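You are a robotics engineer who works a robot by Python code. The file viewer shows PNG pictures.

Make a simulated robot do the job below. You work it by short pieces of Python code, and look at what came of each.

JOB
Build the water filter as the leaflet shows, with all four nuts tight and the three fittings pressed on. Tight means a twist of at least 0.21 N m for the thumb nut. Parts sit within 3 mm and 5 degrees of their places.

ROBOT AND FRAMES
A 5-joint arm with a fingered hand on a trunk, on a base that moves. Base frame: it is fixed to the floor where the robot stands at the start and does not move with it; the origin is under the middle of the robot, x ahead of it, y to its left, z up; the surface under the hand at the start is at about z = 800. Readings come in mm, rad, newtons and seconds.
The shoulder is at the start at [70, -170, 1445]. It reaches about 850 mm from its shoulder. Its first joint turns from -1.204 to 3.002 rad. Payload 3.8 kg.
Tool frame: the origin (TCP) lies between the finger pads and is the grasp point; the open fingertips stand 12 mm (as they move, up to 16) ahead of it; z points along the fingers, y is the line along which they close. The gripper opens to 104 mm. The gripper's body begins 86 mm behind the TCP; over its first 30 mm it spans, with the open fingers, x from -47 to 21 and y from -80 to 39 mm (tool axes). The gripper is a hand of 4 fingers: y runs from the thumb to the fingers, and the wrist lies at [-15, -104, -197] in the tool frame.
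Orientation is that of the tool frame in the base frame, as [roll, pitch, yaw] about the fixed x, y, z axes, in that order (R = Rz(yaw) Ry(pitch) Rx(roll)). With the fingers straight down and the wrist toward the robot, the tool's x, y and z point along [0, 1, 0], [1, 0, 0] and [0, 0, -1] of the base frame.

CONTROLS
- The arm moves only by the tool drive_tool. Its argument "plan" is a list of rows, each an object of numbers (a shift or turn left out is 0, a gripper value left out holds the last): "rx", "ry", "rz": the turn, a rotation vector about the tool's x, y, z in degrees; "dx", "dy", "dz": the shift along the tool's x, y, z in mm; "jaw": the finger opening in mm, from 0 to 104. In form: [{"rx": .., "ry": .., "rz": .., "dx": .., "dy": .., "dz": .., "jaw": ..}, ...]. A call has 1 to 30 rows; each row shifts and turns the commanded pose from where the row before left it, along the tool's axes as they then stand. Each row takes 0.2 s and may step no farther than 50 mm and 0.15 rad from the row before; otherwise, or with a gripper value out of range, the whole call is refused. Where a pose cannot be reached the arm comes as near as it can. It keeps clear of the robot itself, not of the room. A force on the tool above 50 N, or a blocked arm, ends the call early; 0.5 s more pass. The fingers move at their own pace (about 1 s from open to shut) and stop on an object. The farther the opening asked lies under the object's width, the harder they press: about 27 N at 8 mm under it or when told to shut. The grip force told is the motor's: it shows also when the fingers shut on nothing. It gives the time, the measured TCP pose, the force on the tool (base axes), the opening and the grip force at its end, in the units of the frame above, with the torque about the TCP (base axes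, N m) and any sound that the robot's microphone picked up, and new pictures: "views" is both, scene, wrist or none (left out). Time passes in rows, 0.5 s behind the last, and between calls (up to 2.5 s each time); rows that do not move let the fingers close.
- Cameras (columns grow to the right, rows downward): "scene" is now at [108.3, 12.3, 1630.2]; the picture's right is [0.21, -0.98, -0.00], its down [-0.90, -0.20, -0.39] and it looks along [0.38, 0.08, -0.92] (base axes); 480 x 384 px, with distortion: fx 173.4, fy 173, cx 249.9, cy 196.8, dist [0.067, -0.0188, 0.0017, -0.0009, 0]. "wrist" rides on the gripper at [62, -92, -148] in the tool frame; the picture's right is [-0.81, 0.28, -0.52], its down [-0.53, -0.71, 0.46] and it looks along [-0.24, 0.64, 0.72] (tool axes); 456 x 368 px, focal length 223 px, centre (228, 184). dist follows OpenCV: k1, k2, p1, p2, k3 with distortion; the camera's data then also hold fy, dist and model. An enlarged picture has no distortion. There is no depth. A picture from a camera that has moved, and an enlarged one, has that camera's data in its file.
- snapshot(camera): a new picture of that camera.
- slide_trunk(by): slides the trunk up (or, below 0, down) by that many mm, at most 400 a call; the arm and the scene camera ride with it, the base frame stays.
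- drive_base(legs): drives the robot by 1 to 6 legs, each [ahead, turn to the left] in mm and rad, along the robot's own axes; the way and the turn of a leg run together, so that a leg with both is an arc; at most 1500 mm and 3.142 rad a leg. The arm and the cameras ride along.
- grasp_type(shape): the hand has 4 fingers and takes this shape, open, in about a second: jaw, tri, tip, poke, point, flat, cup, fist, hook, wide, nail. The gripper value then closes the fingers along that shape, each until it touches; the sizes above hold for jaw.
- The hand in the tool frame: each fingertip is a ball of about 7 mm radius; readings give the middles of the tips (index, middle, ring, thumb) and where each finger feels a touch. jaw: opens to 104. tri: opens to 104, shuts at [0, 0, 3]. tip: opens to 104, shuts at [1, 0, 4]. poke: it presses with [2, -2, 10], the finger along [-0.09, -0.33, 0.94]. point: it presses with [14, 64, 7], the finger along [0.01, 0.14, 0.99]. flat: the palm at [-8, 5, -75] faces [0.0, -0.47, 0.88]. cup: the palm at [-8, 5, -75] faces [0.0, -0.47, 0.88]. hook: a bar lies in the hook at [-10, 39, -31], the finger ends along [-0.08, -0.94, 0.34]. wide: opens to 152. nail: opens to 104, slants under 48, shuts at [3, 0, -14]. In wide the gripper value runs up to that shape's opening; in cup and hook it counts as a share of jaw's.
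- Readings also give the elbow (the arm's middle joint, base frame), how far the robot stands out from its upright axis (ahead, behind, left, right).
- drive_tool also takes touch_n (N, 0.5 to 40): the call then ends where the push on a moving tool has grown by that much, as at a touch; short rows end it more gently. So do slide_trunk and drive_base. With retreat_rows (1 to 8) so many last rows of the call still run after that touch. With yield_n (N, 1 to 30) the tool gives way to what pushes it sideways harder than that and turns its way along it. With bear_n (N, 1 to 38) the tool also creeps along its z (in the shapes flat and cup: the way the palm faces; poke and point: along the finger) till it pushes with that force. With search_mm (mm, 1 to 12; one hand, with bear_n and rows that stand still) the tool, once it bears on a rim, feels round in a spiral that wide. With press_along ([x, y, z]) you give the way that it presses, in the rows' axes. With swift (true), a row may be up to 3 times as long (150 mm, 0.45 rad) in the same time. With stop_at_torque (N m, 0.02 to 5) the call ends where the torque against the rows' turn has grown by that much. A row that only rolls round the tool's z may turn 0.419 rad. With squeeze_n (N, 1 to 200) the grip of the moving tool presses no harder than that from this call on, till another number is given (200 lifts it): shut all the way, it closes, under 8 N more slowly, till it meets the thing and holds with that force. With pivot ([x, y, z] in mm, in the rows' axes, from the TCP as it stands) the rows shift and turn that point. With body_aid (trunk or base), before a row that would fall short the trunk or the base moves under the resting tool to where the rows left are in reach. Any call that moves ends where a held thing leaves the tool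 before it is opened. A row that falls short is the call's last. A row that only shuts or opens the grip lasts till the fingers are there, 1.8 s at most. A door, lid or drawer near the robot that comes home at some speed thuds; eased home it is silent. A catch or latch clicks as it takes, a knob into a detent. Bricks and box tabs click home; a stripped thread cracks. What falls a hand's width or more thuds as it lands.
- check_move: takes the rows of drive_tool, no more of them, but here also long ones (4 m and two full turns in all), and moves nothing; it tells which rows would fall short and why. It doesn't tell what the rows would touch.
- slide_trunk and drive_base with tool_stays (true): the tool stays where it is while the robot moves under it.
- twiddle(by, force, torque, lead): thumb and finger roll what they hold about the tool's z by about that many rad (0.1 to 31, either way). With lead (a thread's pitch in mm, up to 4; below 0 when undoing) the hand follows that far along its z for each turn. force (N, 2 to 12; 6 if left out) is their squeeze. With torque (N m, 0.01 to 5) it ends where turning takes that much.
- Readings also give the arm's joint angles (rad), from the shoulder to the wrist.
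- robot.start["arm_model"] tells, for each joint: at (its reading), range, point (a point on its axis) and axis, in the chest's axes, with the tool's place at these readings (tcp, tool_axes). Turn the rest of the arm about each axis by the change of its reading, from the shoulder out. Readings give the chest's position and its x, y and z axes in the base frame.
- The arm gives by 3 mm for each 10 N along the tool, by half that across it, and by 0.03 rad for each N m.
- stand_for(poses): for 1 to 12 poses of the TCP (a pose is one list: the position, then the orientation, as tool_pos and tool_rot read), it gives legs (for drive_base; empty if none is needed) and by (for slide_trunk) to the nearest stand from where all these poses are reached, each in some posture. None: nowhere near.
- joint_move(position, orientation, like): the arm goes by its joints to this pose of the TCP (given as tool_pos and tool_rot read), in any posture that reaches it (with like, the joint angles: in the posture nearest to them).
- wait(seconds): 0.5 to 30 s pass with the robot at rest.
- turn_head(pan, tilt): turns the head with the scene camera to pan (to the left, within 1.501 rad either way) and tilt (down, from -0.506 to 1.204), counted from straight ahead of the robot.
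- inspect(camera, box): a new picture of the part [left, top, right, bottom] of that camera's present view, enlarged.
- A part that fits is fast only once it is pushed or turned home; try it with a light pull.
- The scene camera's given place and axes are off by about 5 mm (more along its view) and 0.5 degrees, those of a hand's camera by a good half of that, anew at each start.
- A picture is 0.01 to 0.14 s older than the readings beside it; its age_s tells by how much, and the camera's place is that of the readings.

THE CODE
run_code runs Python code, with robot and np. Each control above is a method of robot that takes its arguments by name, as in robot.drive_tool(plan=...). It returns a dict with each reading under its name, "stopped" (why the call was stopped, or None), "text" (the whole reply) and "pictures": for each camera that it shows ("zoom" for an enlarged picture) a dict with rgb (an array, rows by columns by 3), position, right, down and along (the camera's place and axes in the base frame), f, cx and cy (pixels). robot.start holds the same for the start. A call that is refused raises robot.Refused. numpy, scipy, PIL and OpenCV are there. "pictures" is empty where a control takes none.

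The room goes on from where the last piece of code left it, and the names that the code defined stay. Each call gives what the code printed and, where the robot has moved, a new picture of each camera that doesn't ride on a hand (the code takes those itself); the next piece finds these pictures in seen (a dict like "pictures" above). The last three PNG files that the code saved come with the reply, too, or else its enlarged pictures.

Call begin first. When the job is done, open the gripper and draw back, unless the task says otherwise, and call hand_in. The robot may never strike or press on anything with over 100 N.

Request:
begin()

```text
The code runs in /workdir/runs/start0.
time: 0.0
tool_pos: [565.2, -442.4, 1152.1]
tool_rot: [3.141, 0.0, 1.572]
wrist_force: [0.4, -0.5, 0.4]
moment: [0.0, -0.02, -0.01]
opening: 103.9
grasp_force: 0.0
shape: jaw
fingertips: [[6.6, 58.1, 3.4], [-10.6, 59.4, 3.7], [-29.2, 59.5, 0.3], [-0.6, -58.4, 2.3]]
joint angles: [-0.925, 2.297, 0.0, 1.518, 0.0, 0.052, 2.297]
elbow: [267.8, -419.9, 1560.2]
trunk travel left (down, up): [-898.0, 42.0]
robot x, y, heading: [-0.6, -3.6, -0.0]
stands out: [642.0, 272.0, 309.0, 514.0]
chest position: [0.2, -0.6, 1443.6]
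chest axes: [[1.0, 0.0, -0.0001], [0.0, 1.0, 0.0003], [0.0001, -0.0003, 1.0]]
head pan, tilt: [0.215, 1.169]
at 0 s; pictures: scene
```

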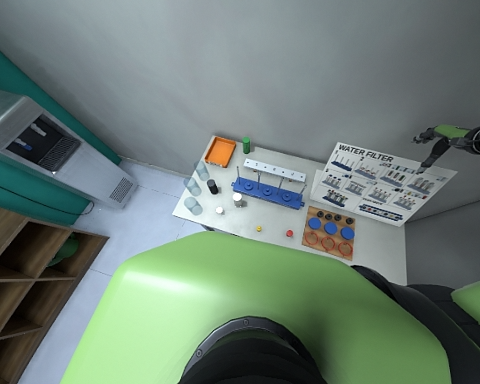

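```python
import numpy as np, cv2
from PIL import Image
print(robot.start.keys())
print(robot.start['arm_model'])
print(robot.start['text'])
r=robot.inspect(camera='scene',box=[300,130,465,235]); Image.fromarray(r['pictures']['zoom']['rgb']).save('a.png')
print(r['text']); print({k:v for k,v in r['pictures']['zoom'].items() if k!='rgb'}, r['pictures']['zoom']['rgb'].shape)
r=robot.inspect(camera='scene',box=[165,125,315,245]); Image.fromarray(r['pictures']['zoom']['rgb']).save('b.png')
r=robot.inspect(camera='scene',box=[275,185,375,265]); Image.fromarray(r['pictures']['zoom']['rgb']).save('c.png')
```

```text
dict_keys(['stopped', 'text', 'time', 'tool_pos', 'tool_rot', 'wrist_force', 'moment', 'opening', 'grasp_force', 'shape', 'fingertips', 'joint angles', 'elbow', 'trunk travel left (down, up)', 'robot x, y, heading', 'stands out', 'chest position', 'chest axes', 'head pan, tilt', 'pictures', 'arm_model'])
{'at': [-0.92502, 2.29773, 0.0, 1.51896, 0.0, 0.05184, 2.29773], 'range': [[-1.15192, 2.96706], [-0.40143, 2.56563], [0.0, 0.0], [0.03491, 2.51327], [0.0, 0.0], [-2.00713, 2.00713], [-3.00197, 3.00197]], 'point': [[69.9, -100.0, 0.1], [69.9, -169.2, 0.1], [124.0, -245.3, 40.9], [267.9, -422.9, 112.3], [339.7, -448.5, 54.9], [460.9, -456.0, -94.8], [494.0, -456.0, -138.7]], 'axis': [[0.0, -1.0, 0.0003], [-0.6019, 0.0002, 0.7986], [0.0, 0.0, 0.0], [0.5967, 0.6646, 0.4496], [0.0, 0.0, 0.0], [0.5967, 0.6646, 0.4496], [0.6019, -0.0002, -0.7986]], 'slides': [False, False, False, False, False, False, False], 'tcp': [565.4, -441.1, -292.1], 'tool_axes': [[0.0, 1.0, -0.0002], [1.0, 0.0, 0.0001], [0.0001, -0.0002, -1.0]]}
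time: 0.0
tool_pos: [565.2, -442.4, 1152.1]
tool_rot: [3.141, 0.0, 1.572]
wrist_force: [0.4, -0.5, 0.4]
moment: [0.0, -0.02, -0.01]
opening: 103.9
grasp_force: 0.0
shape: jaw
fingertips: [[6.6, 58.1, 3.4], [-10.6, 59.4, 3.7], [-29.2, 59.5, 0.3], [-0.6, -58.4, 2.3]]
joint angles: [-0.925, 2.297, 0.0, 1.518, 0.0, 0.052, 2.297]
elbow: [267.8, -419.9, 1560.2]
trunk travel left (down, up): [-898.0, 42.0]
robot x, y, heading: [-0.6, -3.6, -0.0]
stands out: [642.0, 272.0, 309.0, 514.0]
chest position: [0.2, -0.6, 1443.6]
chest axes: [[1.0, 0.0, -0.0001], [0.0, 1.0, 0.0003], [0.0001, -0.0003, 1.0]]
head pan, tilt: [0.215, 1.169]
3.10 times; it has an f, cx and cy of its own
{'position': array([ 108.3,   12.3, 1630.2]), 'right': array([ 2.128e-01, -9.771e-01, -3.000e-04]), 'down': array([-0.8994, -0.1957, -0.3909]), 'along': array([ 0.3819,  0.0834, -0.9204]), 'f': 538.2, 'cx': -153.9, 'cy': 235.8, 'age_s': 0.019} (384, 480, 3)
at 0 s; pictures: a.png, b.png, c.png
```

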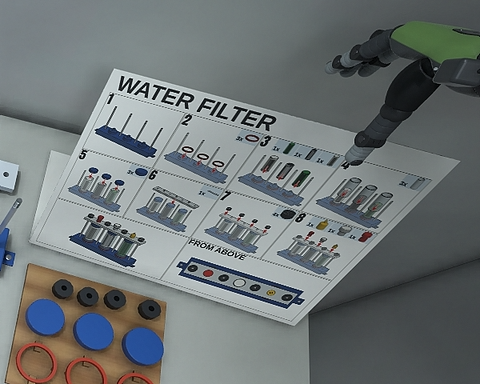

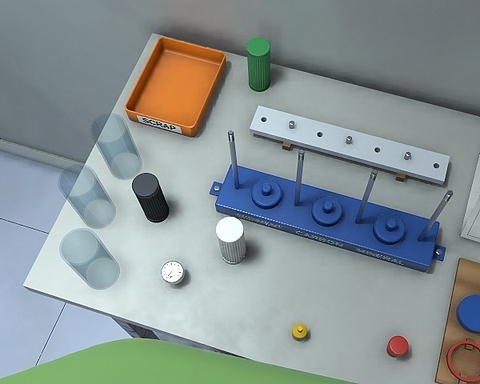

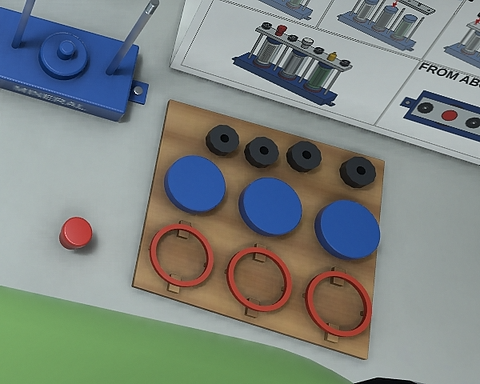

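```python
def zoom(cam,box,name=None,up=1):
    r=robot.inspect(camera=cam,box=box); p=r['pictures']['zoom']
    if name:
        im=Image.fromarray(p['rgb'])
        if up!=1: im=im.resize((int(im.width*up),int(im.height*up)),Image.BICUBIC)
        im.save(name)
    return p
zoom('scene',[322,140,392,196],'a.png',2)
zoom('scene',[380,155,450,211],'b.png',2)
zoom('scene',[310,170,410,230],'c.png',2)
```

```text
at 0 s; pictures: a.png, b.png, c.png
```

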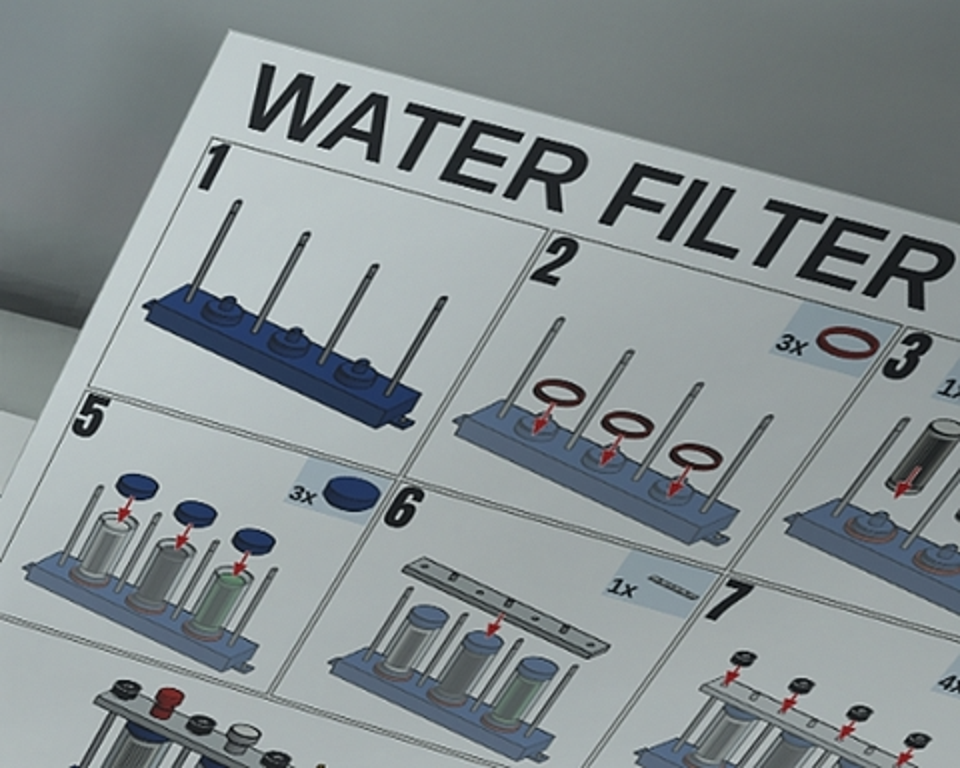

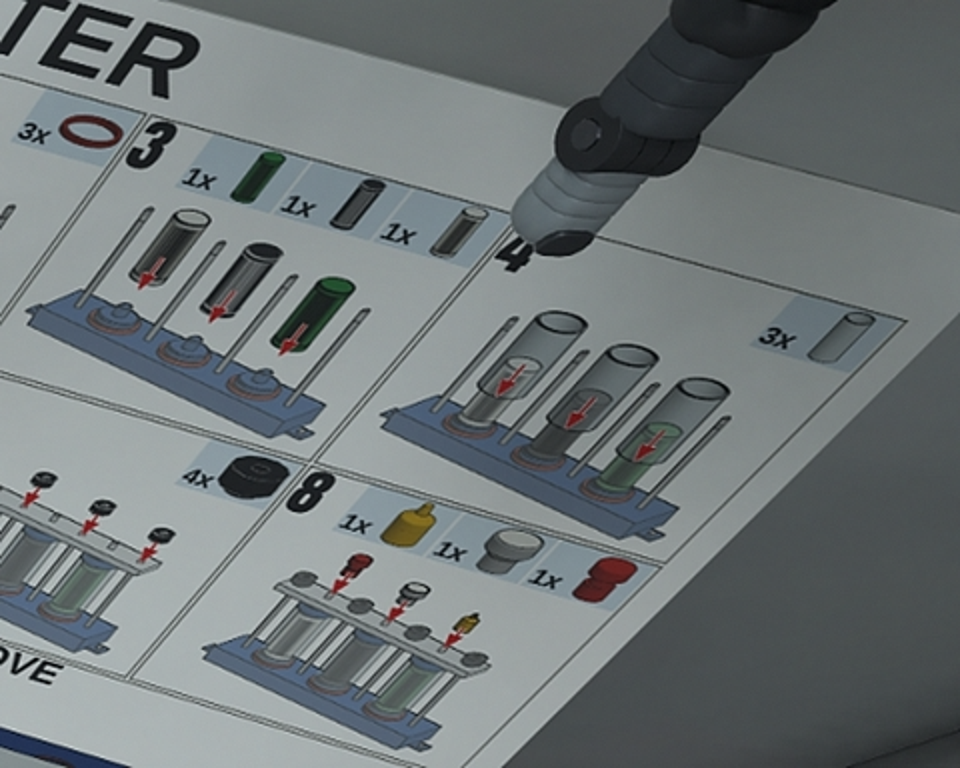

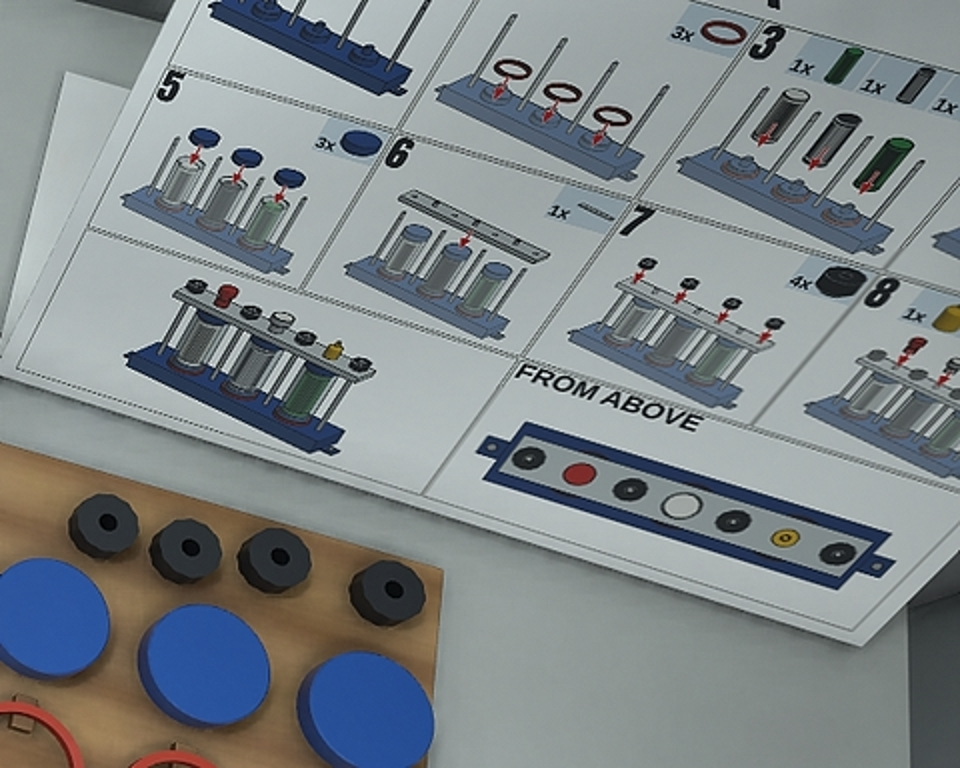

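```python
zoom('scene',[228,150,308,214],'a.png',2)
zoom('scene',[170,155,250,219],'b.png',2)
zoom('scene',[295,198,365,262],'c.png',2)
```

```text
at 0 s; pictures: a.png, b.png, c.png
```

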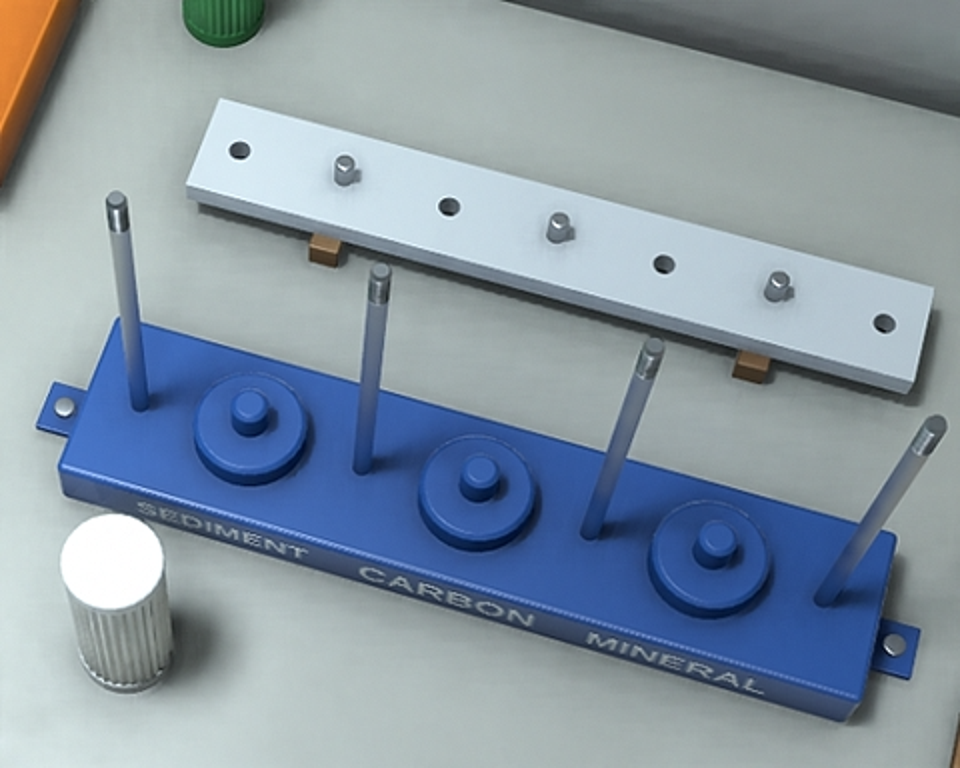

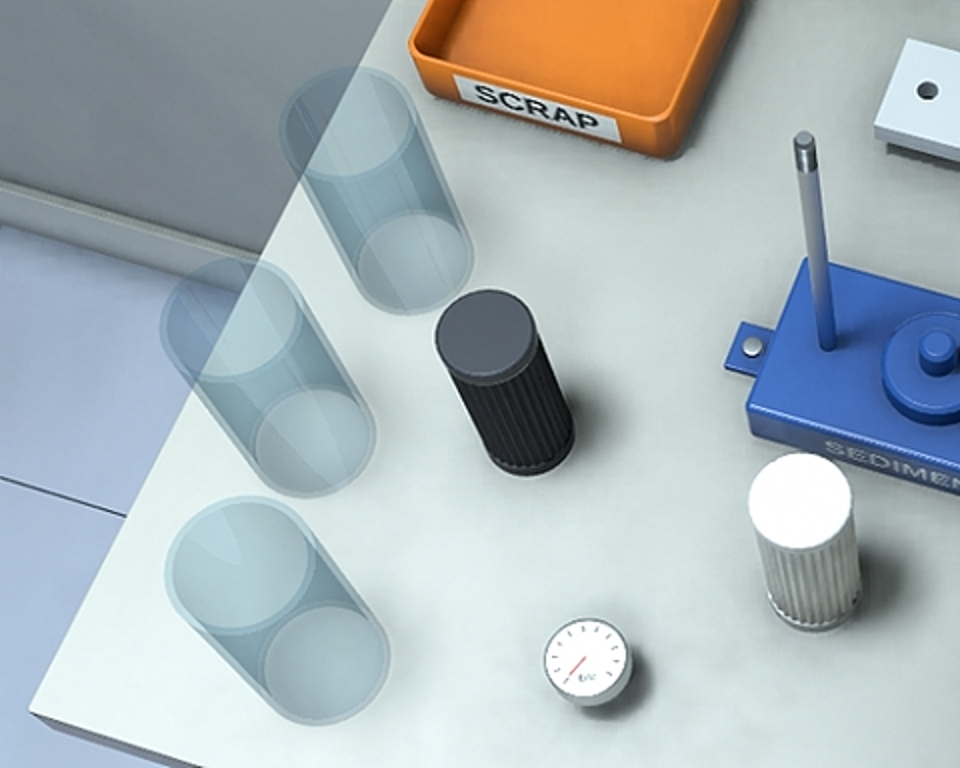

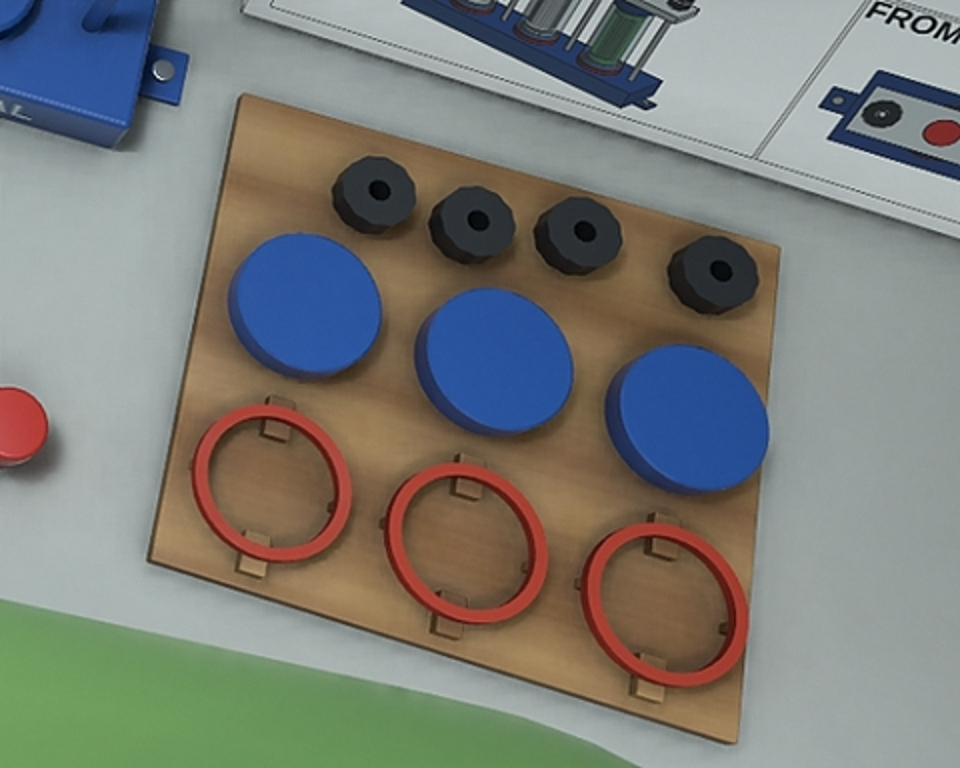

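```python
r=robot.snapshot(camera='wrist'); p=r['pictures']['wrist']; Image.fromarray(p['rgb']).resize((912,736),Image.BICUBIC).save('a.png')
print(r['text']); print({k:v for k,v in p.items() if k!='rgb'})
r=robot.snapshot(camera='scene'); p=r['pictures']['scene']; Image.fromarray(p['rgb']).resize((960,768),Image.BICUBIC).save('b.png')
print({k:v for k,v in p.items() if k!='rgb'})
```

```text
taken
{'position': array([ 473.6, -380. , 1301.8]), 'right': array([ 0.2759, -0.8098,  0.5178]), 'down': array([-0.7139, -0.5334, -0.4538]), 'along': array([ 0.6436, -0.2444, -0.7253]), 'f': 222.7, 'cx': 228.0, 'cy': 184.0, 'age_s': 0.029}
{'position': array([ 108.3,   12.3, 1630.2]), 'right': array([ 2.128e-01, -9.771e-01, -3.000e-04]), 'down': array([-0.8994, -0.1957, -0.3909]), 'along': array([ 0.3819,  0.0834, -0.9204]), 'f': 173.4, 'cx': 249.9, 'cy': 196.8, 'fy': 173.0, 'dist': array([ 0.067 , -0.0188,  0.0017, -0.0009,  0.    ]), 'model': 'radial', 'age_s': 0.019}
at 0 s; pictures: a.png, b.png
```

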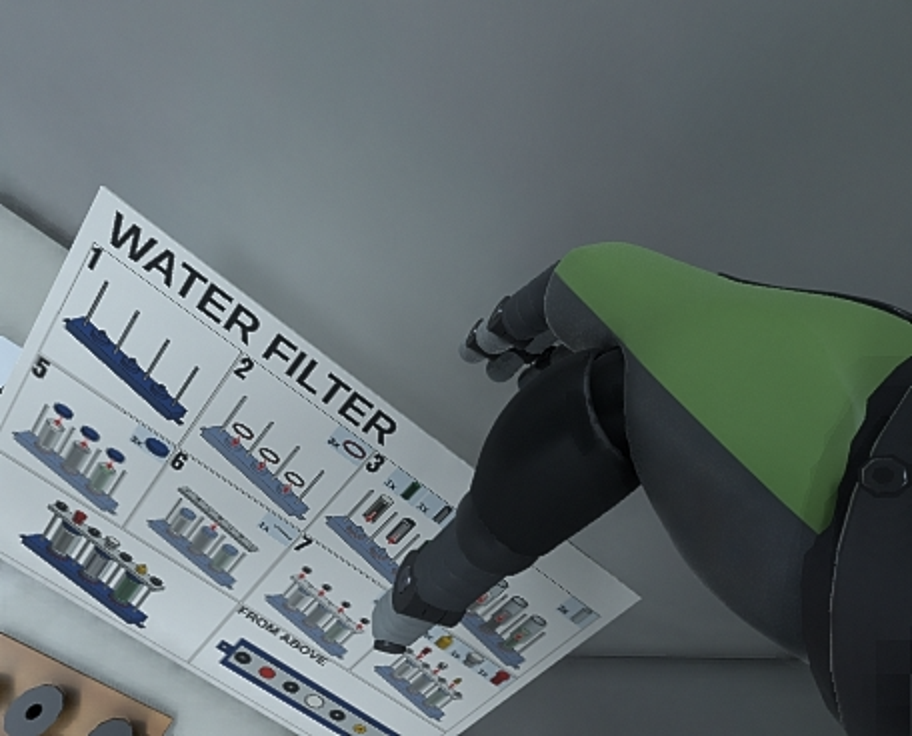

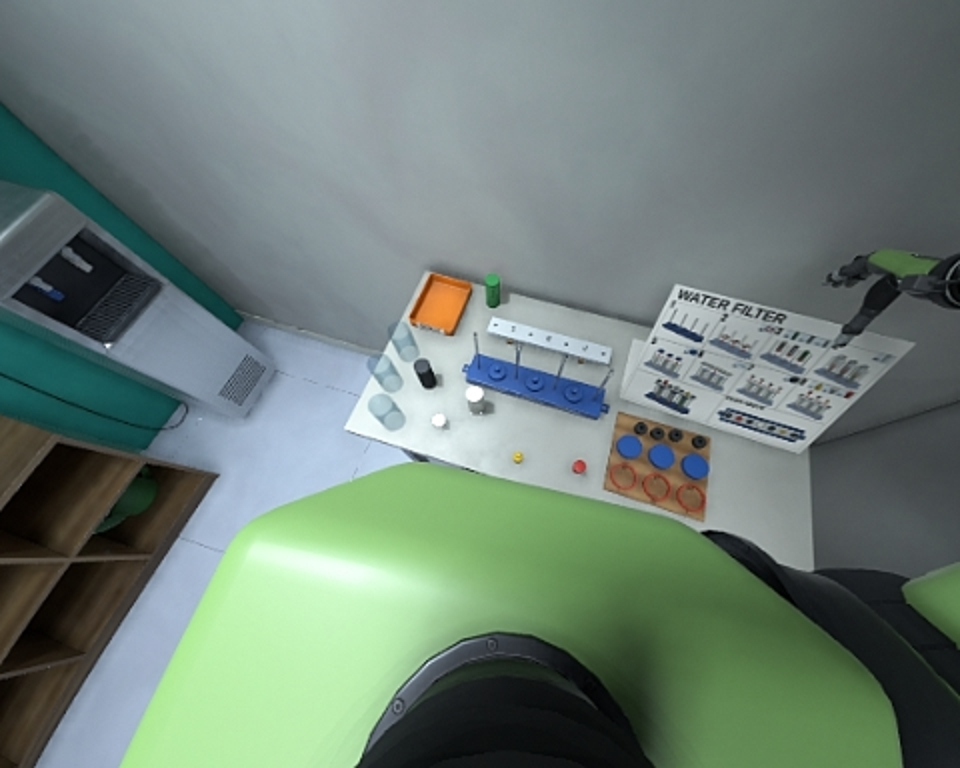

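```python
from scipy.spatial.transform import Rotation as Rot
from scipy.optimize import least_squares
np.set_printoptions(precision=2,suppress=True,linewidth=160)
def ray(p,u,v):
    if 'dist' in p and p.get('dist') is not None:
        K=np.array([[p['f'],0,p['cx']],[0,p.get('fy',p['f']),p['cy']],[0,0,1]])
        x,y=cv2.undistortPoints(np.array([[[u,v]]],float),K,np.array(p['dist']))[0,0]
    else:
        x,y=(u-p['cx'])/p['f'],(v-p['cy'])/p['f']
    d=x*np.array(p['right'])+y*np.array(p['down'])+np.array(p['along'])
    return np.array(p['position'],float),d/np.linalg.norm(d)
def bp(p,u,v,z,up=1):
    if up!=1: u,v=(u+.5)/up-.5,(v+.5)/up-.5
    o,d=ray(p,u,v); return o+d*(z-o[2])/d[2]
def proj(p,X):
    X=np.atleast_2d(np.array(X,float))-p['position']
    c=np.stack([X@p['right'],X@p['down'],X@p['along']],1)
    x,y=c[:,0]/c[:,2],c[:,1]/c[:,2]
    if p.get('dist') is not None:
        k1,k2,p1,p2,k3=p['dist']; r2=x*x+y*y; k=1+k1*r2+k2*r2**2+k3*r2**3
        x,y=x*k+2*p1*x*y+p2*(r2+2*x*x), y*k+p1*(r2+2*y*y)+2*p2*x*y
    return np.stack([p['f']*x+p['cx'],p.get('fy',p['f'])*y+p['cy']],1)
A=zoom('scene',[228,150,308,214]);B=zoom('scene',[170,155,250,219]);C=zoom('scene',[295,198,365,262])
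for n,p,u,v,z in [('rod1 foot',A,140,405,825),('rod2',A,362,468,825),('rod3',A,591,534,825),('rod4',A,826,601,825),
 ('boss1',A,250,424,835),('boss2',A,478,490,835),('boss3',A,711,557,835),
 ('base FL bot',A,64,496,800),('base FR bot',A,846,720,800),('base FL top',A,59,465,825),('base FR top',A,860,700,825),('base BL top',A,117,318,825),('base BR top',A,897,535,825),
 ('bar h1',A,240,150,825),('bar h4',A,884,323,825),('bar c1',A,220,99,825),('bar c2',A,186,187,825),('bar c3',A,933,288,825),('bar c4',A,912,383,825),
 ('white bot',B,815,587,800),('black bot',B,530,432,800),('t1',B,414,262,800),('t2',B,315,441,800),('t3',B,325,664,800),('gauge',B,587,659,830),('tablecorner',B,30,710,800),
 ('ring1',C,271,482,815),('ring2',C,466,542,815),('ring3',C,665,604,815),('ring1 L',C,192,470,815),('ring1 R',C,352,495,815),
 ('cap1',C,308,302,825),('cap2',C,497,358,825),('cap3',C,690,416,825),('nut1',C,379,190,825),('nut2',C,478,220,825),('nut3',C,584,231,825),('nut4',C,720,270,825)]:
    print(n,bp(p,u,v,z,2))
S=robot.snapshot(camera='scene')['pictures']['scene']
for n,u,v,z in [('green',493,301,800),('yellow',517,458,810),('red',579,467,820),('table BL',428,271,800),('table FL',346,429,800),('table R',814,565,800),('leaf BL',621,398,800),('leaf BR',801,452,800)]:
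    print(n,bp(S,u,v,z,2))
```

```text
rod1 foot [503.11 153.91 825.  ]
rod2 [493.89  53.95 825.  ]
rod3 [484.18 -46.52 825.  ]
rod4 [ 474.81 -146.8   825.  ]
boss1 [499.34 104.16 835.  ]
boss2 [489.43   3.75 835.  ]
boss3 [479.77 -96.04 835.  ]
base FL bot [464.72 180.32 800.  ]
base FR bot [ 434.22 -165.84  800.  ]
base FL top [467.7 181.  825. ]
base FR top [ 434.22 -165.14  825.  ]
base BL top [542.88 174.   825.  ]
base BR top [ 511.18 -172.77  825.  ]
bar h1 [640.34 140.03 825.  ]
bar h4 [ 612.38 -157.27  825.  ]
bar c1 [665.73 155.18 825.  ]
bar c2 [615.65 159.68 825.  ]
bar c3 [ 634.81 -176.78  825.  ]
bar c4 [ 585.07 -172.15  825.  ]
white bot [401.75 136.36 800.  ]
black bot [445.8  276.11 800.  ]
t1 [516.54 352.55 800.  ]
t2 [421.55 367.05 800.  ]
t3 [324.51 329.01 800.  ]
gauge [341.28 214.64 830.  ]
tablecorner [279.27 442.27 800.  ]
ring1 [ 305.92 -235.31  815.  ]
ring2 [ 299.04 -309.2   815.  ]
ring3 [ 291.89 -382.97  815.  ]
ring1 L [ 304.05 -205.34  815.  ]
ring1 R [ 307.57 -265.92  815.  ]
cap1 [ 376.56 -240.99  825.  ]
cap2 [ 369.81 -314.02  825.  ]
cap3 [ 362.73 -387.03  825.  ]
nut1 [ 428.68 -265.45  825.  ]
nut2 [ 424.47 -304.6   825.  ]
nut3 [ 428.81 -345.84  825.  ]
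nut4 [ 424.01 -398.45  825.  ]
green [738.03 171.41 800.  ]
yellow [295.56  12.66 810.  ]
red [ 303.74 -131.53  820.  ]
table BL [803.35 387.85 800.  ]
table FL [280.9  438.73 800.  ]
table R [ 215.88 -629.16  800.  ]
leaf BL [ 508.3  -217.97  800.  ]
leaf BR [ 459.45 -633.6   800.  ]
at 0 s; pictures: 013_zoom.png, 014_zoom.png, 015_zoom.png
```

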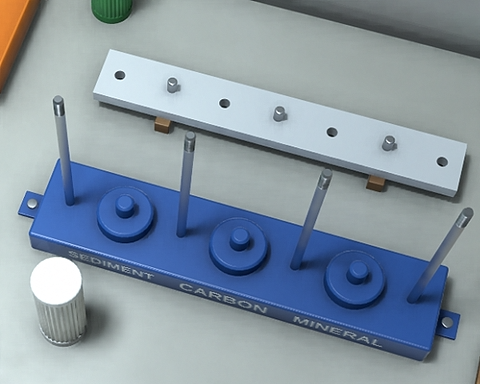

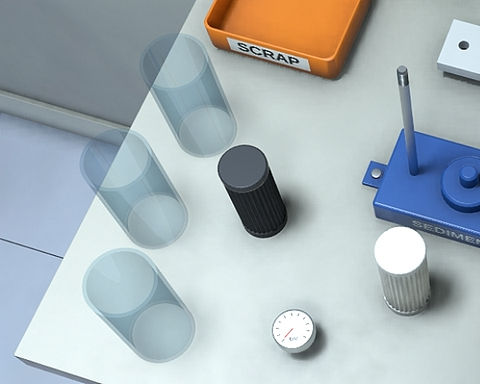

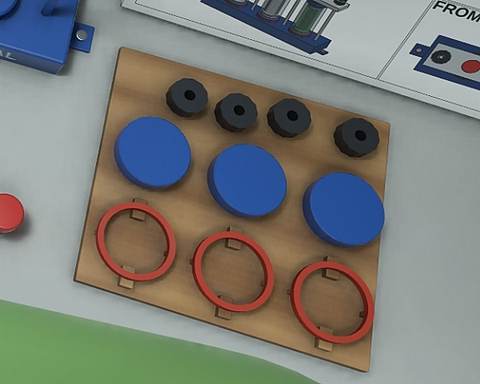

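```python
AM=robot.start['arm_model']
J=[0,1,3,5,6]
Q0=np.array(AM['at'])[J]; PT=np.array(AM['point'])[J]; AX=np.array(AM['axis'])[J]; AX/=np.linalg.norm(AX,axis=1)[:,None]
RNG=np.array(AM['range'])[J]
T0p=np.array(AM['tcp']); T0R=np.array(AM['tool_axes']).T
T0R=Rot.from_matrix(T0R).as_matrix()
def rodr(a,t):
    K=np.array([[0,-a[2],a[1]],[a[2],0,-a[0]],[-a[1],a[0],0]]); return np.eye(3)+np.sin(t)*K+(1-np.cos(t))*K@K
def fk(q,allp=False):
    R=np.eye(3);t=np.zeros(3);ps=[]
    for i in range(5):
        ps.append(R@PT[i]+t)
        Ri=rodr(AX[i],q[i]-Q0[i]); ti=PT[i]-Ri@PT[i]
        t=R@ti+t; R=R@Ri
    if allp: return R@T0p+t,R@T0R,ps
    return R@T0p+t,R@T0R
def Rdown(yaw):
    # yaw: direction of tool y in base, deg (0 = ahead)
    a=np.radians(yaw); y=np.array([np.cos(a),np.sin(a),0]); z=np.array([0,0,-1.]); return np.stack([np.cross(y,z),y,z],1)
def ik6(xy,R,q0=None):
    # free trunk: solve xy + orientation; returns q, z of tcp rel chest, residual
    def res(q):
        p,Rq=fk(q); return np.r_[(p[:2]-xy)/300,Rot.from_matrix(Rq@R.T).as_rotvec()]
    s=least_squares(res,np.clip(Q0 if q0 is None else q0,RNG[:,0]+1e-3,RNG[:,1]-1e-3),bounds=(RNG[:,0],RNG[:,1]))
    return s.x,fk(s.x)[0][2],np.linalg.norm(s.fun)
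rng=np.random.default_rng(0)
def iks(xy,R,n=12):
    out=[]
    for k in range(n):
        q,z,e=ik6(np.array(xy,float),R,None if k==0 else rng.uniform(RNG[:,0],RNG[:,1]))
        if e<1e-4 and not any(np.abs(q-o[0]).max()<.02 for o in out): out.append((q,z))
    return out
for xy in [(490,4),(490,-170),(490,-400),(300,-300)]:
    print(xy)
    for yaw in [-90,-60,-45,-30,-15,-5,0,15,30,45,60,90,120]:
        print('  ',yaw,[(q.round(2).tolist(),round(z)) for q,z in iks(xy,Rdown(yaw),8)])
```

```text
(490, 4)
   -90 []
   -60 []
   -45 []
   -30 []
   -15 []
   -5 []
   0 []
   15 []
   30 [([0.08, -0.34, 1.74, -1.27, -0.59], -472)]
   45 []
   60 []
   90 []
   120 []
(490, -170)
   -90 []
   -60 []
   -45 []
   -30 []
   -15 []
   -5 []
   0 []
   15 []
   30 []
   45 []
   60 []
   90 []
   120 []
(490, -400)
   -90 []
   -60 [([0.23, 0.55, 1.88, -1.77, 1.01], -361)]
   -45 [([0.07, 0.48, 1.58, -1.21, 0.86], -499)]
   -30 []
   -15 [([-1.08, 2.29, 1.85, -0.49, 2.51], -381)]
   -5 [([-0.96, 2.19, 1.85, -0.34, 2.26], -356)]
   0 [([-0.93, 2.15, 1.84, -0.27, 2.15], -349)]
   15 [([-0.85, 2.09, 1.77, -0.02, 1.88], -331)]
   30 [([-0.81, 2.08, 1.67, 0.25, 1.68], -312)]
   45 [([-0.79, 2.12, 1.57, 0.52, 1.51], -285), ([-0.34, 2.53, 0.83, 1.58, 2.03], 159)]
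   60 [([-0.77, 2.18, 1.46, 0.8, 1.36], -247), ([-0.37, 2.45, 1.0, 1.53, 1.76], 83)]
   90 []
   120 [([-0.98, 2.5, 0.98, 1.64, 0.59], -171)]
(300, -300)
   -90 []
   -60 []
   -45 []
   -30 [([-0.6, 0.69, 2.44, -1.35, 1.06], -422)]
   -15 []
   -5 [([-0.92, 1.43, 2.46, -0.94, 1.5], -393)]
   0 [([-0.93, 1.41, 2.41, -0.84, 1.41], -403)]
   15 [([-0.96, 1.45, 2.3, -0.57, 1.24], -423)]
   30 [([-1.0, 1.56, 2.2, -0.33, 1.12], -431)]
   45 [([-1.03, 1.68, 2.12, -0.11, 1.01], -431)]
   60 [([-1.06, 1.8, 2.05, 0.09, 0.9], -428)]
   90 [([-1.14, 2.07, 1.93, 0.4, 0.65], -421), ([0.2, 2.49, 1.51, 1.79, 1.69], 164)]
   120 [([0.05, 2.55, 1.51, 1.98, 1.17], 139)]
at 0 s; pictures: none, as the robot has not moved
```

```python
try:
    import matplotlib; matplotlib.use('Agg'); import matplotlib.pyplot as plt; print('mpl ok')
except Exception as e: print(e)
def ori_ik(R,q0,q1v):
    # given q1 & q3 free param -> solve remaining
    pass
# orientation depends on q0,q1,s=q3+q5,q6 ; position then on q3
def ori_sol(R,q1):
    sols=[]
    for g in [(-0.9,1.57,q1),(0,0.3,0.5),(0,2.5,1.5),(-0.5,0.8,-1),(0.5,-0.5,0),(1,1.5,-2)]:
        f=lambda v:Rot.from_matrix(fk([v[0],q1,1.5,v[1]-1.5,v[2]])[1]@R.T).as_rotvec()
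        s=least_squares(f,g,method='lm')
        v=(s.x+np.pi)%(2*np.pi)-np.pi
        if v[1]<-2: v[1]+=2*np.pi
        if np.linalg.norm(s.fun)<1e-5 and RNG[0,0]<v[0]<RNG[0,1] and abs(v[2])<3.0 and not any(np.abs(v-o).max()<.01 for o in sols): sols.append(v)
    return sols
maps={}
for yaw in [-45,-20,0,20,45,70,90]:
    pts=[]
    for q1 in np.linspace(-0.4,2.56,30):
        for v in ori_sol(Rdown(yaw),q1):
            for q3 in np.linspace(0.05,2.5,30):
                if abs(v[1]-q3)<2.0:
                    q=[v[0],q1,q3,v[1]-q3,v[2]]; p=fk(q)[0]; pts.append(np.r_[p,q])
    maps[yaw]=np.array(pts)
img=np.full((1000,1600,3),255,np.uint8)
for i,(yaw,P) in enumerate(maps.items()):
    ox,oy=(i%4)*400,(i//4)*500
    cv2.putText(img,f'yaw {yaw}',(ox+10,oy+20),0,0.6,(0,0,0),1)
    f=lambda x,y:(int(ox+130-y*0.3),int(oy+400-x*0.4))
    for gx in range(0,901,100): cv2.line(img,f(gx,400),f(gx,-850),(200,200,200) if gx%500 else (0,0,0),1)
    for gy in range(-800,401,100): cv2.line(img,f(0,gy),f(900,gy),(200,200,200) if gy%500 else (0,0,0),1)
    for p in P:
        if p[2]<-100 and p[0]>-50:
            t=np.clip((-p[2]-100)/650,0,1); c=cv2.applyColorMap(np.uint8([[t*255]]),cv2.COLORMAP_JET)[0,0][::-1]
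            cv2.circle(img,f(p[0],p[1]),2,tuple(int(k) for k in c),-1)
Image.fromarray(img).save('a.png')
```

```text
No module named 'matplotlib'
at 0 s; pictures: a.png
```

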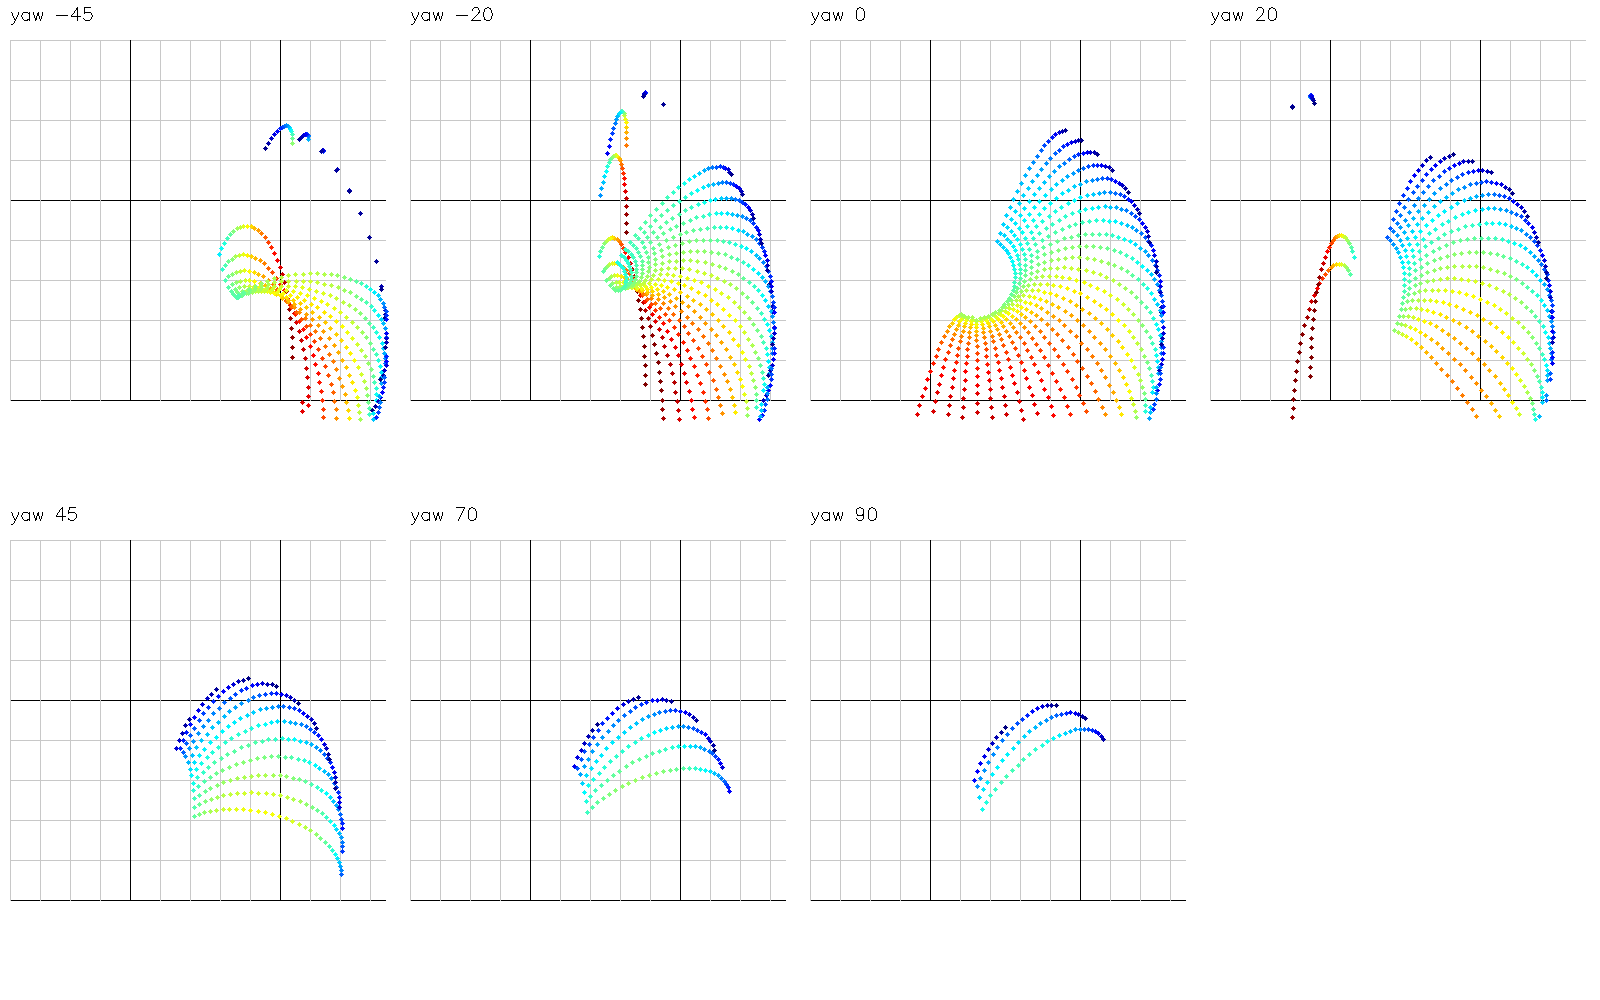

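```python
def save(p,name,up=2):
    im=Image.fromarray(p['rgb'] if isinstance(p,dict) else p); im.resize((int(im.width*up),int(im.height*up)),Image.BICUBIC).save(name)
r=robot.turn_head(pan=1.4,tilt=0.9); PL=r['pictures']['scene']; save(PL,'a.png')
r=robot.turn_head(pan=-1.4,tilt=0.9); PR=r['pictures']['scene']; save(PR,'b.png')
r=robot.turn_head(pan=-0.75,tilt=0.6); 
Hd=zoom('scene',[190,130,330,242],'c.png',2)
print(r['text'])
```

```text
time: 6.1
tool_pos: [565.2, -442.4, 1152.1]
tool_rot: [3.141, 0.0, 1.572]
wrist_force: [-0.3, -0.2, -0.5]
moment: [0.01, 0.0, -0.02]
opening: 103.9
grasp_force: 0.1
shape: jaw
fingertips: [[6.6, 58.1, 3.4], [-10.6, 59.4, 3.7], [-29.2, 59.5, 0.3], [-0.6, -58.4, 2.3]]
joint angles: [-0.925, 2.297, 0.0, 1.518, 0.0, 0.052, 2.297]
elbow: [267.9, -423.2, 1556.4]
trunk travel left (down, up): [-898.0, 42.0]
robot x, y, heading: [-0.6, -3.6, -0.0]
stands out: [642.0, 272.0, 309.0, 514.0]
chest position: [0.2, -0.6, 1443.6]
chest axes: [[1.0, 0.0, 0.0], [0.0, 1.0, 0.0003], [0.0, -0.0003, 1.0]]
head pan, tilt: [-0.752, 0.6]
at 6 s; pictures: scene, a.png, b.png, c.png
```

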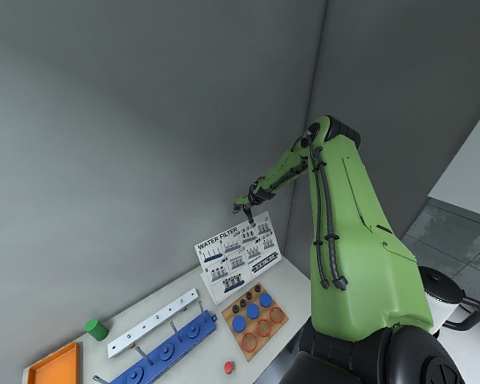

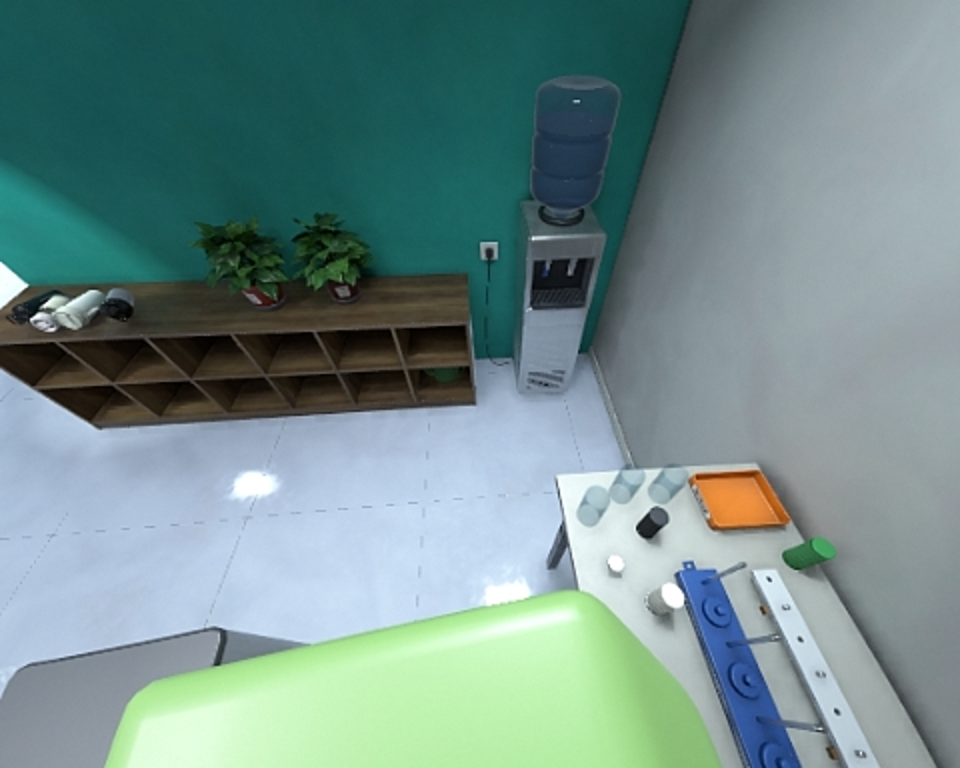

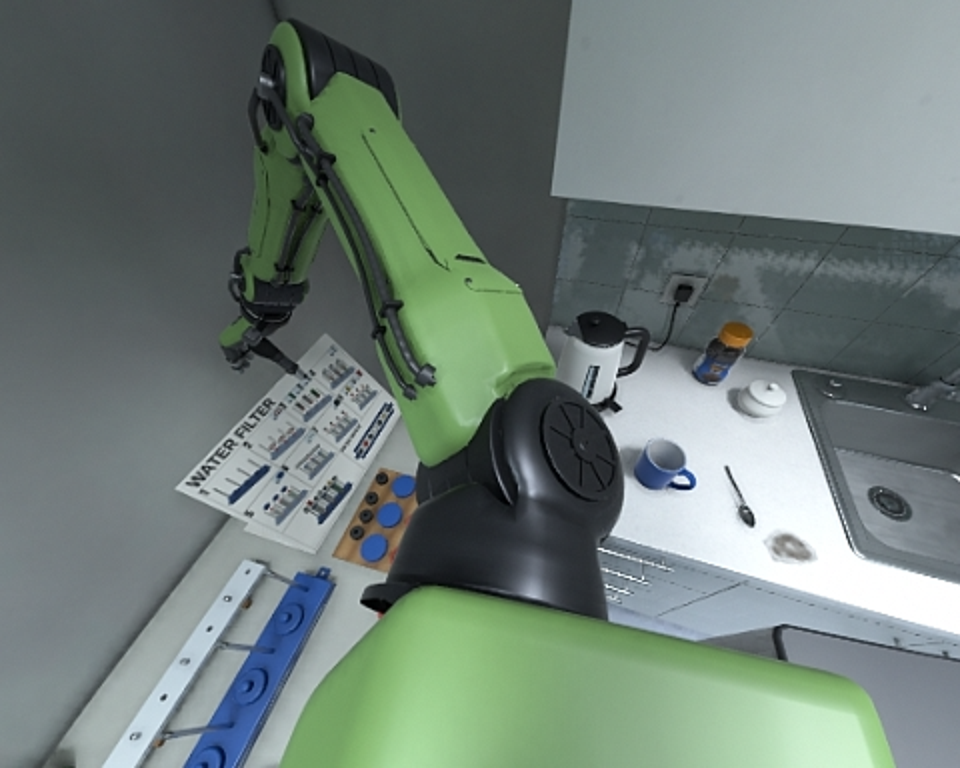

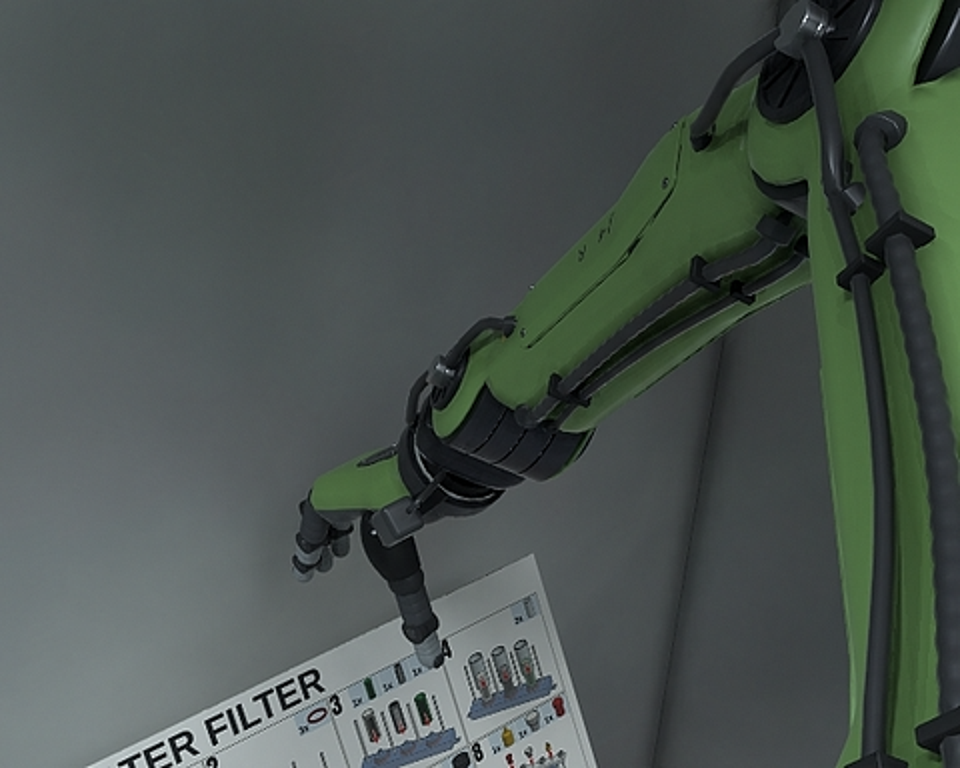

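```python
for n,p,u,v,z in [('shelf R',PL,476,404,0),('shelf L',PL,98,428,0),('disp',PL,520,393,0),('disp2',PL,565,392,0),('leg',PL,551,568,0),('wall',PL,590,350,0),('wall2',PL,630,460,0),('tFL',PL,556,476,800),('tBL',PL,758,463,800),
  ('counter',PR,610,537,900),('counter2',PR,955,637,900),('leafTL',PR,176,488,1000),('leafTR',PR,327,333,1000)]:
    print(n,bp(p,u,v,z,2))
def tri(obs):
    Am=np.zeros((3,3));b=np.zeros(3)
    for o,d in obs:
        M=np.eye(3)-np.outer(d,d);Am+=M;b+=M@o
    X=np.linalg.solve(Am,b); return X,[float(np.linalg.norm(np.cross(X-o,d))) for o,d in obs]
def rpy(R): return Rot.from_matrix(R).as_euler('xyz').tolist()
def Rof(r): return Rot.from_euler('xyz',r['tool_rot']).as_matrix()
for pl in [[[490,4,900]+rpy(Rdown(-5.4))],[[490,4,830]+rpy(Rdown(-5.4)),[490,4,1000]+rpy(Rdown(-5.4))],[[306,-235,830]+rpy(Rdown(0))],[[738,171,880]+rpy(Rdown(0))]]:
    print(robot.stand_for(poses=pl)['text'])
print(robot.check_move(plan=[dict(dy=-100)])['text'])
print(robot.check_move(plan=[dict(dy=-200),dict(dz=200)])['text'])
print(robot.check_move(plan=[dict(dz=-30),dict(dz=100),dict(dz=100)])['text'])
```

```text
shelf R [ 129.83 1314.24    0.  ]
shelf L [-1876.85  1505.08     0.  ]
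disp [ 403.98 1351.85    0.  ]
disp2 [ 675.2 1313.2    0. ]
leg [337.48 388.67   0.  ]
wall [ 942.4  1635.06   -0.  ]
wall2 [877.63 815.82   0.  ]
tFL [274.36 444.32 800.  ]
tBL [805.95 396.85 800.  ]
counter [-120.59 -331.13  900.  ]
counter2 [-691.49 -274.56  900.  ]
leafTL [ 717.23 -254.7  1000.  ]
leafTR [ 652.57 -711.77 1000.  ]
legs: [[0.0, -1.107], [-167.7, 0.0], [0.0, 1.368]]
by: 0.0
legs: None
by: None
legs: [[0.0, -1.571], [75.0, 0.0], [0.0, 1.571]]
by: 0.0
legs: [[0.0, 1.107], [167.7, 0.0], [0.0, -0.583]]
by: -200.0
would fall short: row 1 (row 1: the arm can't take that pose from this posture; short by 98.0 mm and 0.0 rad; no clear posture reaches the last pose from here; it does with the base -100.0 mm ahead and 0.0 to the left; with body_aid the robot looks for a place from which the rows are in reach)
fingertips at the last pose, as now bent (base frame): [[523.0, -435.0, 1150.0], [524.0, -452.0, 1149.0], [524.0, -469.0, 1153.0], [406.0, -441.0, 1151.0]]
would fall short: row 1, 2 (row 1: the arm can't take that pose from this posture; short by 198.0 mm and 0.0 rad; the last pose is in reach with the trunk moved by -50.0 mm; with body_aid the robot looks for a place from which the rows are in reach)
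fingertips at the last pose, as now bent (base frame): [[423.0, -435.0, 950.0], [424.0, -452.0, 949.0], [424.0, -469.0, 953.0], [306.0, -441.0, 951.0]]
would fall short: row 1, 2, 3 (row 1: the arm can't take that pose from this posture; short by 28.0 mm and 0.0 rad; no clear posture reaches the last pose from here; it does with the base -100.0 mm ahead and 0.0 to the left and the trunk moved by -300.0; it does with the tool turned by [-0.524, 0.0, 0.0] rad about the base axes; with body_aid the robot looks for a place from which the rows are in reach)
fingertips at the last pose, as now bent (base frame): [[623.0, -435.0, 980.0], [624.0, -452.0, 979.0], [624.0, -469.0, 983.0], [506.0, -441.0, 981.0]]
at 6 s; pictures: scene
```

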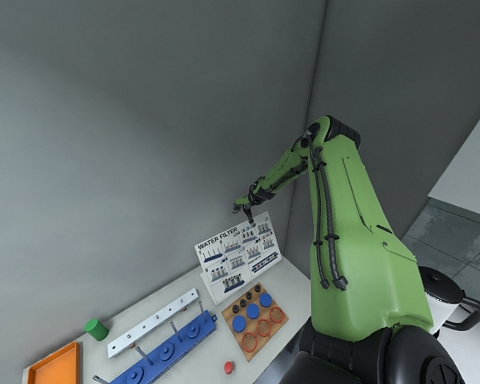

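```python
for pl in [[dict(dz=10)],[dict(dz=30)],[dict(dz=50)],[dict(dz=10)]*10,[dict(dz=-10)],[dict(dx=20)],[dict(dx=-20)],[dict(dy=-10)],[dict(dy=-30)],[dict(rz=5)],[dict(rz=20)],[dict(rz=-20)]]:
    r=robot.check_move(plan=pl); print(pl[0],len(pl),r['text'].split('\n')[0][:260])
print(r.keys())
```

```text
{'dz': 10} 1 would fall short: row 1 (row 1: the arm can't take that pose from this posture; short by 7.0 mm and 0.0 rad; the last pose is in reach with the trunk moved by -500.0 mm; with body_aid the robot looks for a place from which the rows are in reach)
{'dz': 30} 1 would fall short: row 1 (row 1: the arm can't take that pose from this posture; short by 27.0 mm and 0.0 rad; no clear posture reaches the last pose from here; with body_aid the robot looks for a place from which the rows are in reach)
{'dz': 50} 1 would fall short: row 1 (row 1: the arm can't take that pose from this posture; short by 47.0 mm and 0.0 rad; the last pose is in reach with the trunk moved by -50.0 mm; with body_aid the robot looks for a place from which the rows are in reach)
{'dz': 10} 10 would fall short: row 1, 2, 3, 4, 5, 6, 7, 8, 9, 10 (row 1: the arm can't take that pose from this posture; short by 7.0 mm and 0.0 rad; the last pose is in reach with the trunk moved by -100.0 mm; with body_aid the robot looks for a place from which the rows 
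{'dz': -10} 1 would fall short: row 1 (row 1: the arm can't take that pose from this posture; short by 7.0 mm and 0.0 rad; no clear posture reaches the last pose from here; with body_aid the robot looks for a place from which the rows are in reach)
{'dx': 20} 1 every row is in reach
{'dx': -20} 1 every row is in reach
{'dy': -10} 1 would fall short: row 1 (row 1: the arm can't take that pose from this posture; short by 7.0 mm and 0.0 rad; the last pose is in reach with the trunk moved by -500.0 mm; with body_aid the robot looks for a place from which the rows are in reach)
{'dy': -30} 1 would fall short: row 1 (row 1: the arm can't take that pose from this posture; short by 27.0 mm and 0.0 rad; no clear posture reaches the last pose from here; it does with the tool turned by [-0.192, -0.192, 0.0] rad about the base axes; with body_aid the rob
{'rz': 5} 1 would fall short: row 1 (row 1: the arm can't take that pose from this posture; short by 1.0 mm and 0.07 rad; no clear posture reaches the last pose from here; it does with the tool turned by [-0.192, -0.175, 0.0] rad about the base axes; with body_aid the rob
{'rz': 20} 1 would fall short: row 1 (row 1: the arm can't take that pose from this posture; short by 1.0 mm and 0.332 rad; no clear posture reaches the last pose from here; it does with the tool turned by [-0.087, -0.244, 0.0] rad about the base axes; with body_aid the ro
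{'rz': -20} 1 would fall short: row 1 (row 1: the arm can't take that pose from this posture; short by 1.0 mm and 0.332 rad; no clear posture reaches the last pose from here; with body_aid the robot looks for a place from which the rows are in reach)
dict_keys(['stopped', 'text', 'would fall short', 'fingertips at the last pose, as now bent (base frame)', 'pictures'])
at 6 s; pictures: scene
```

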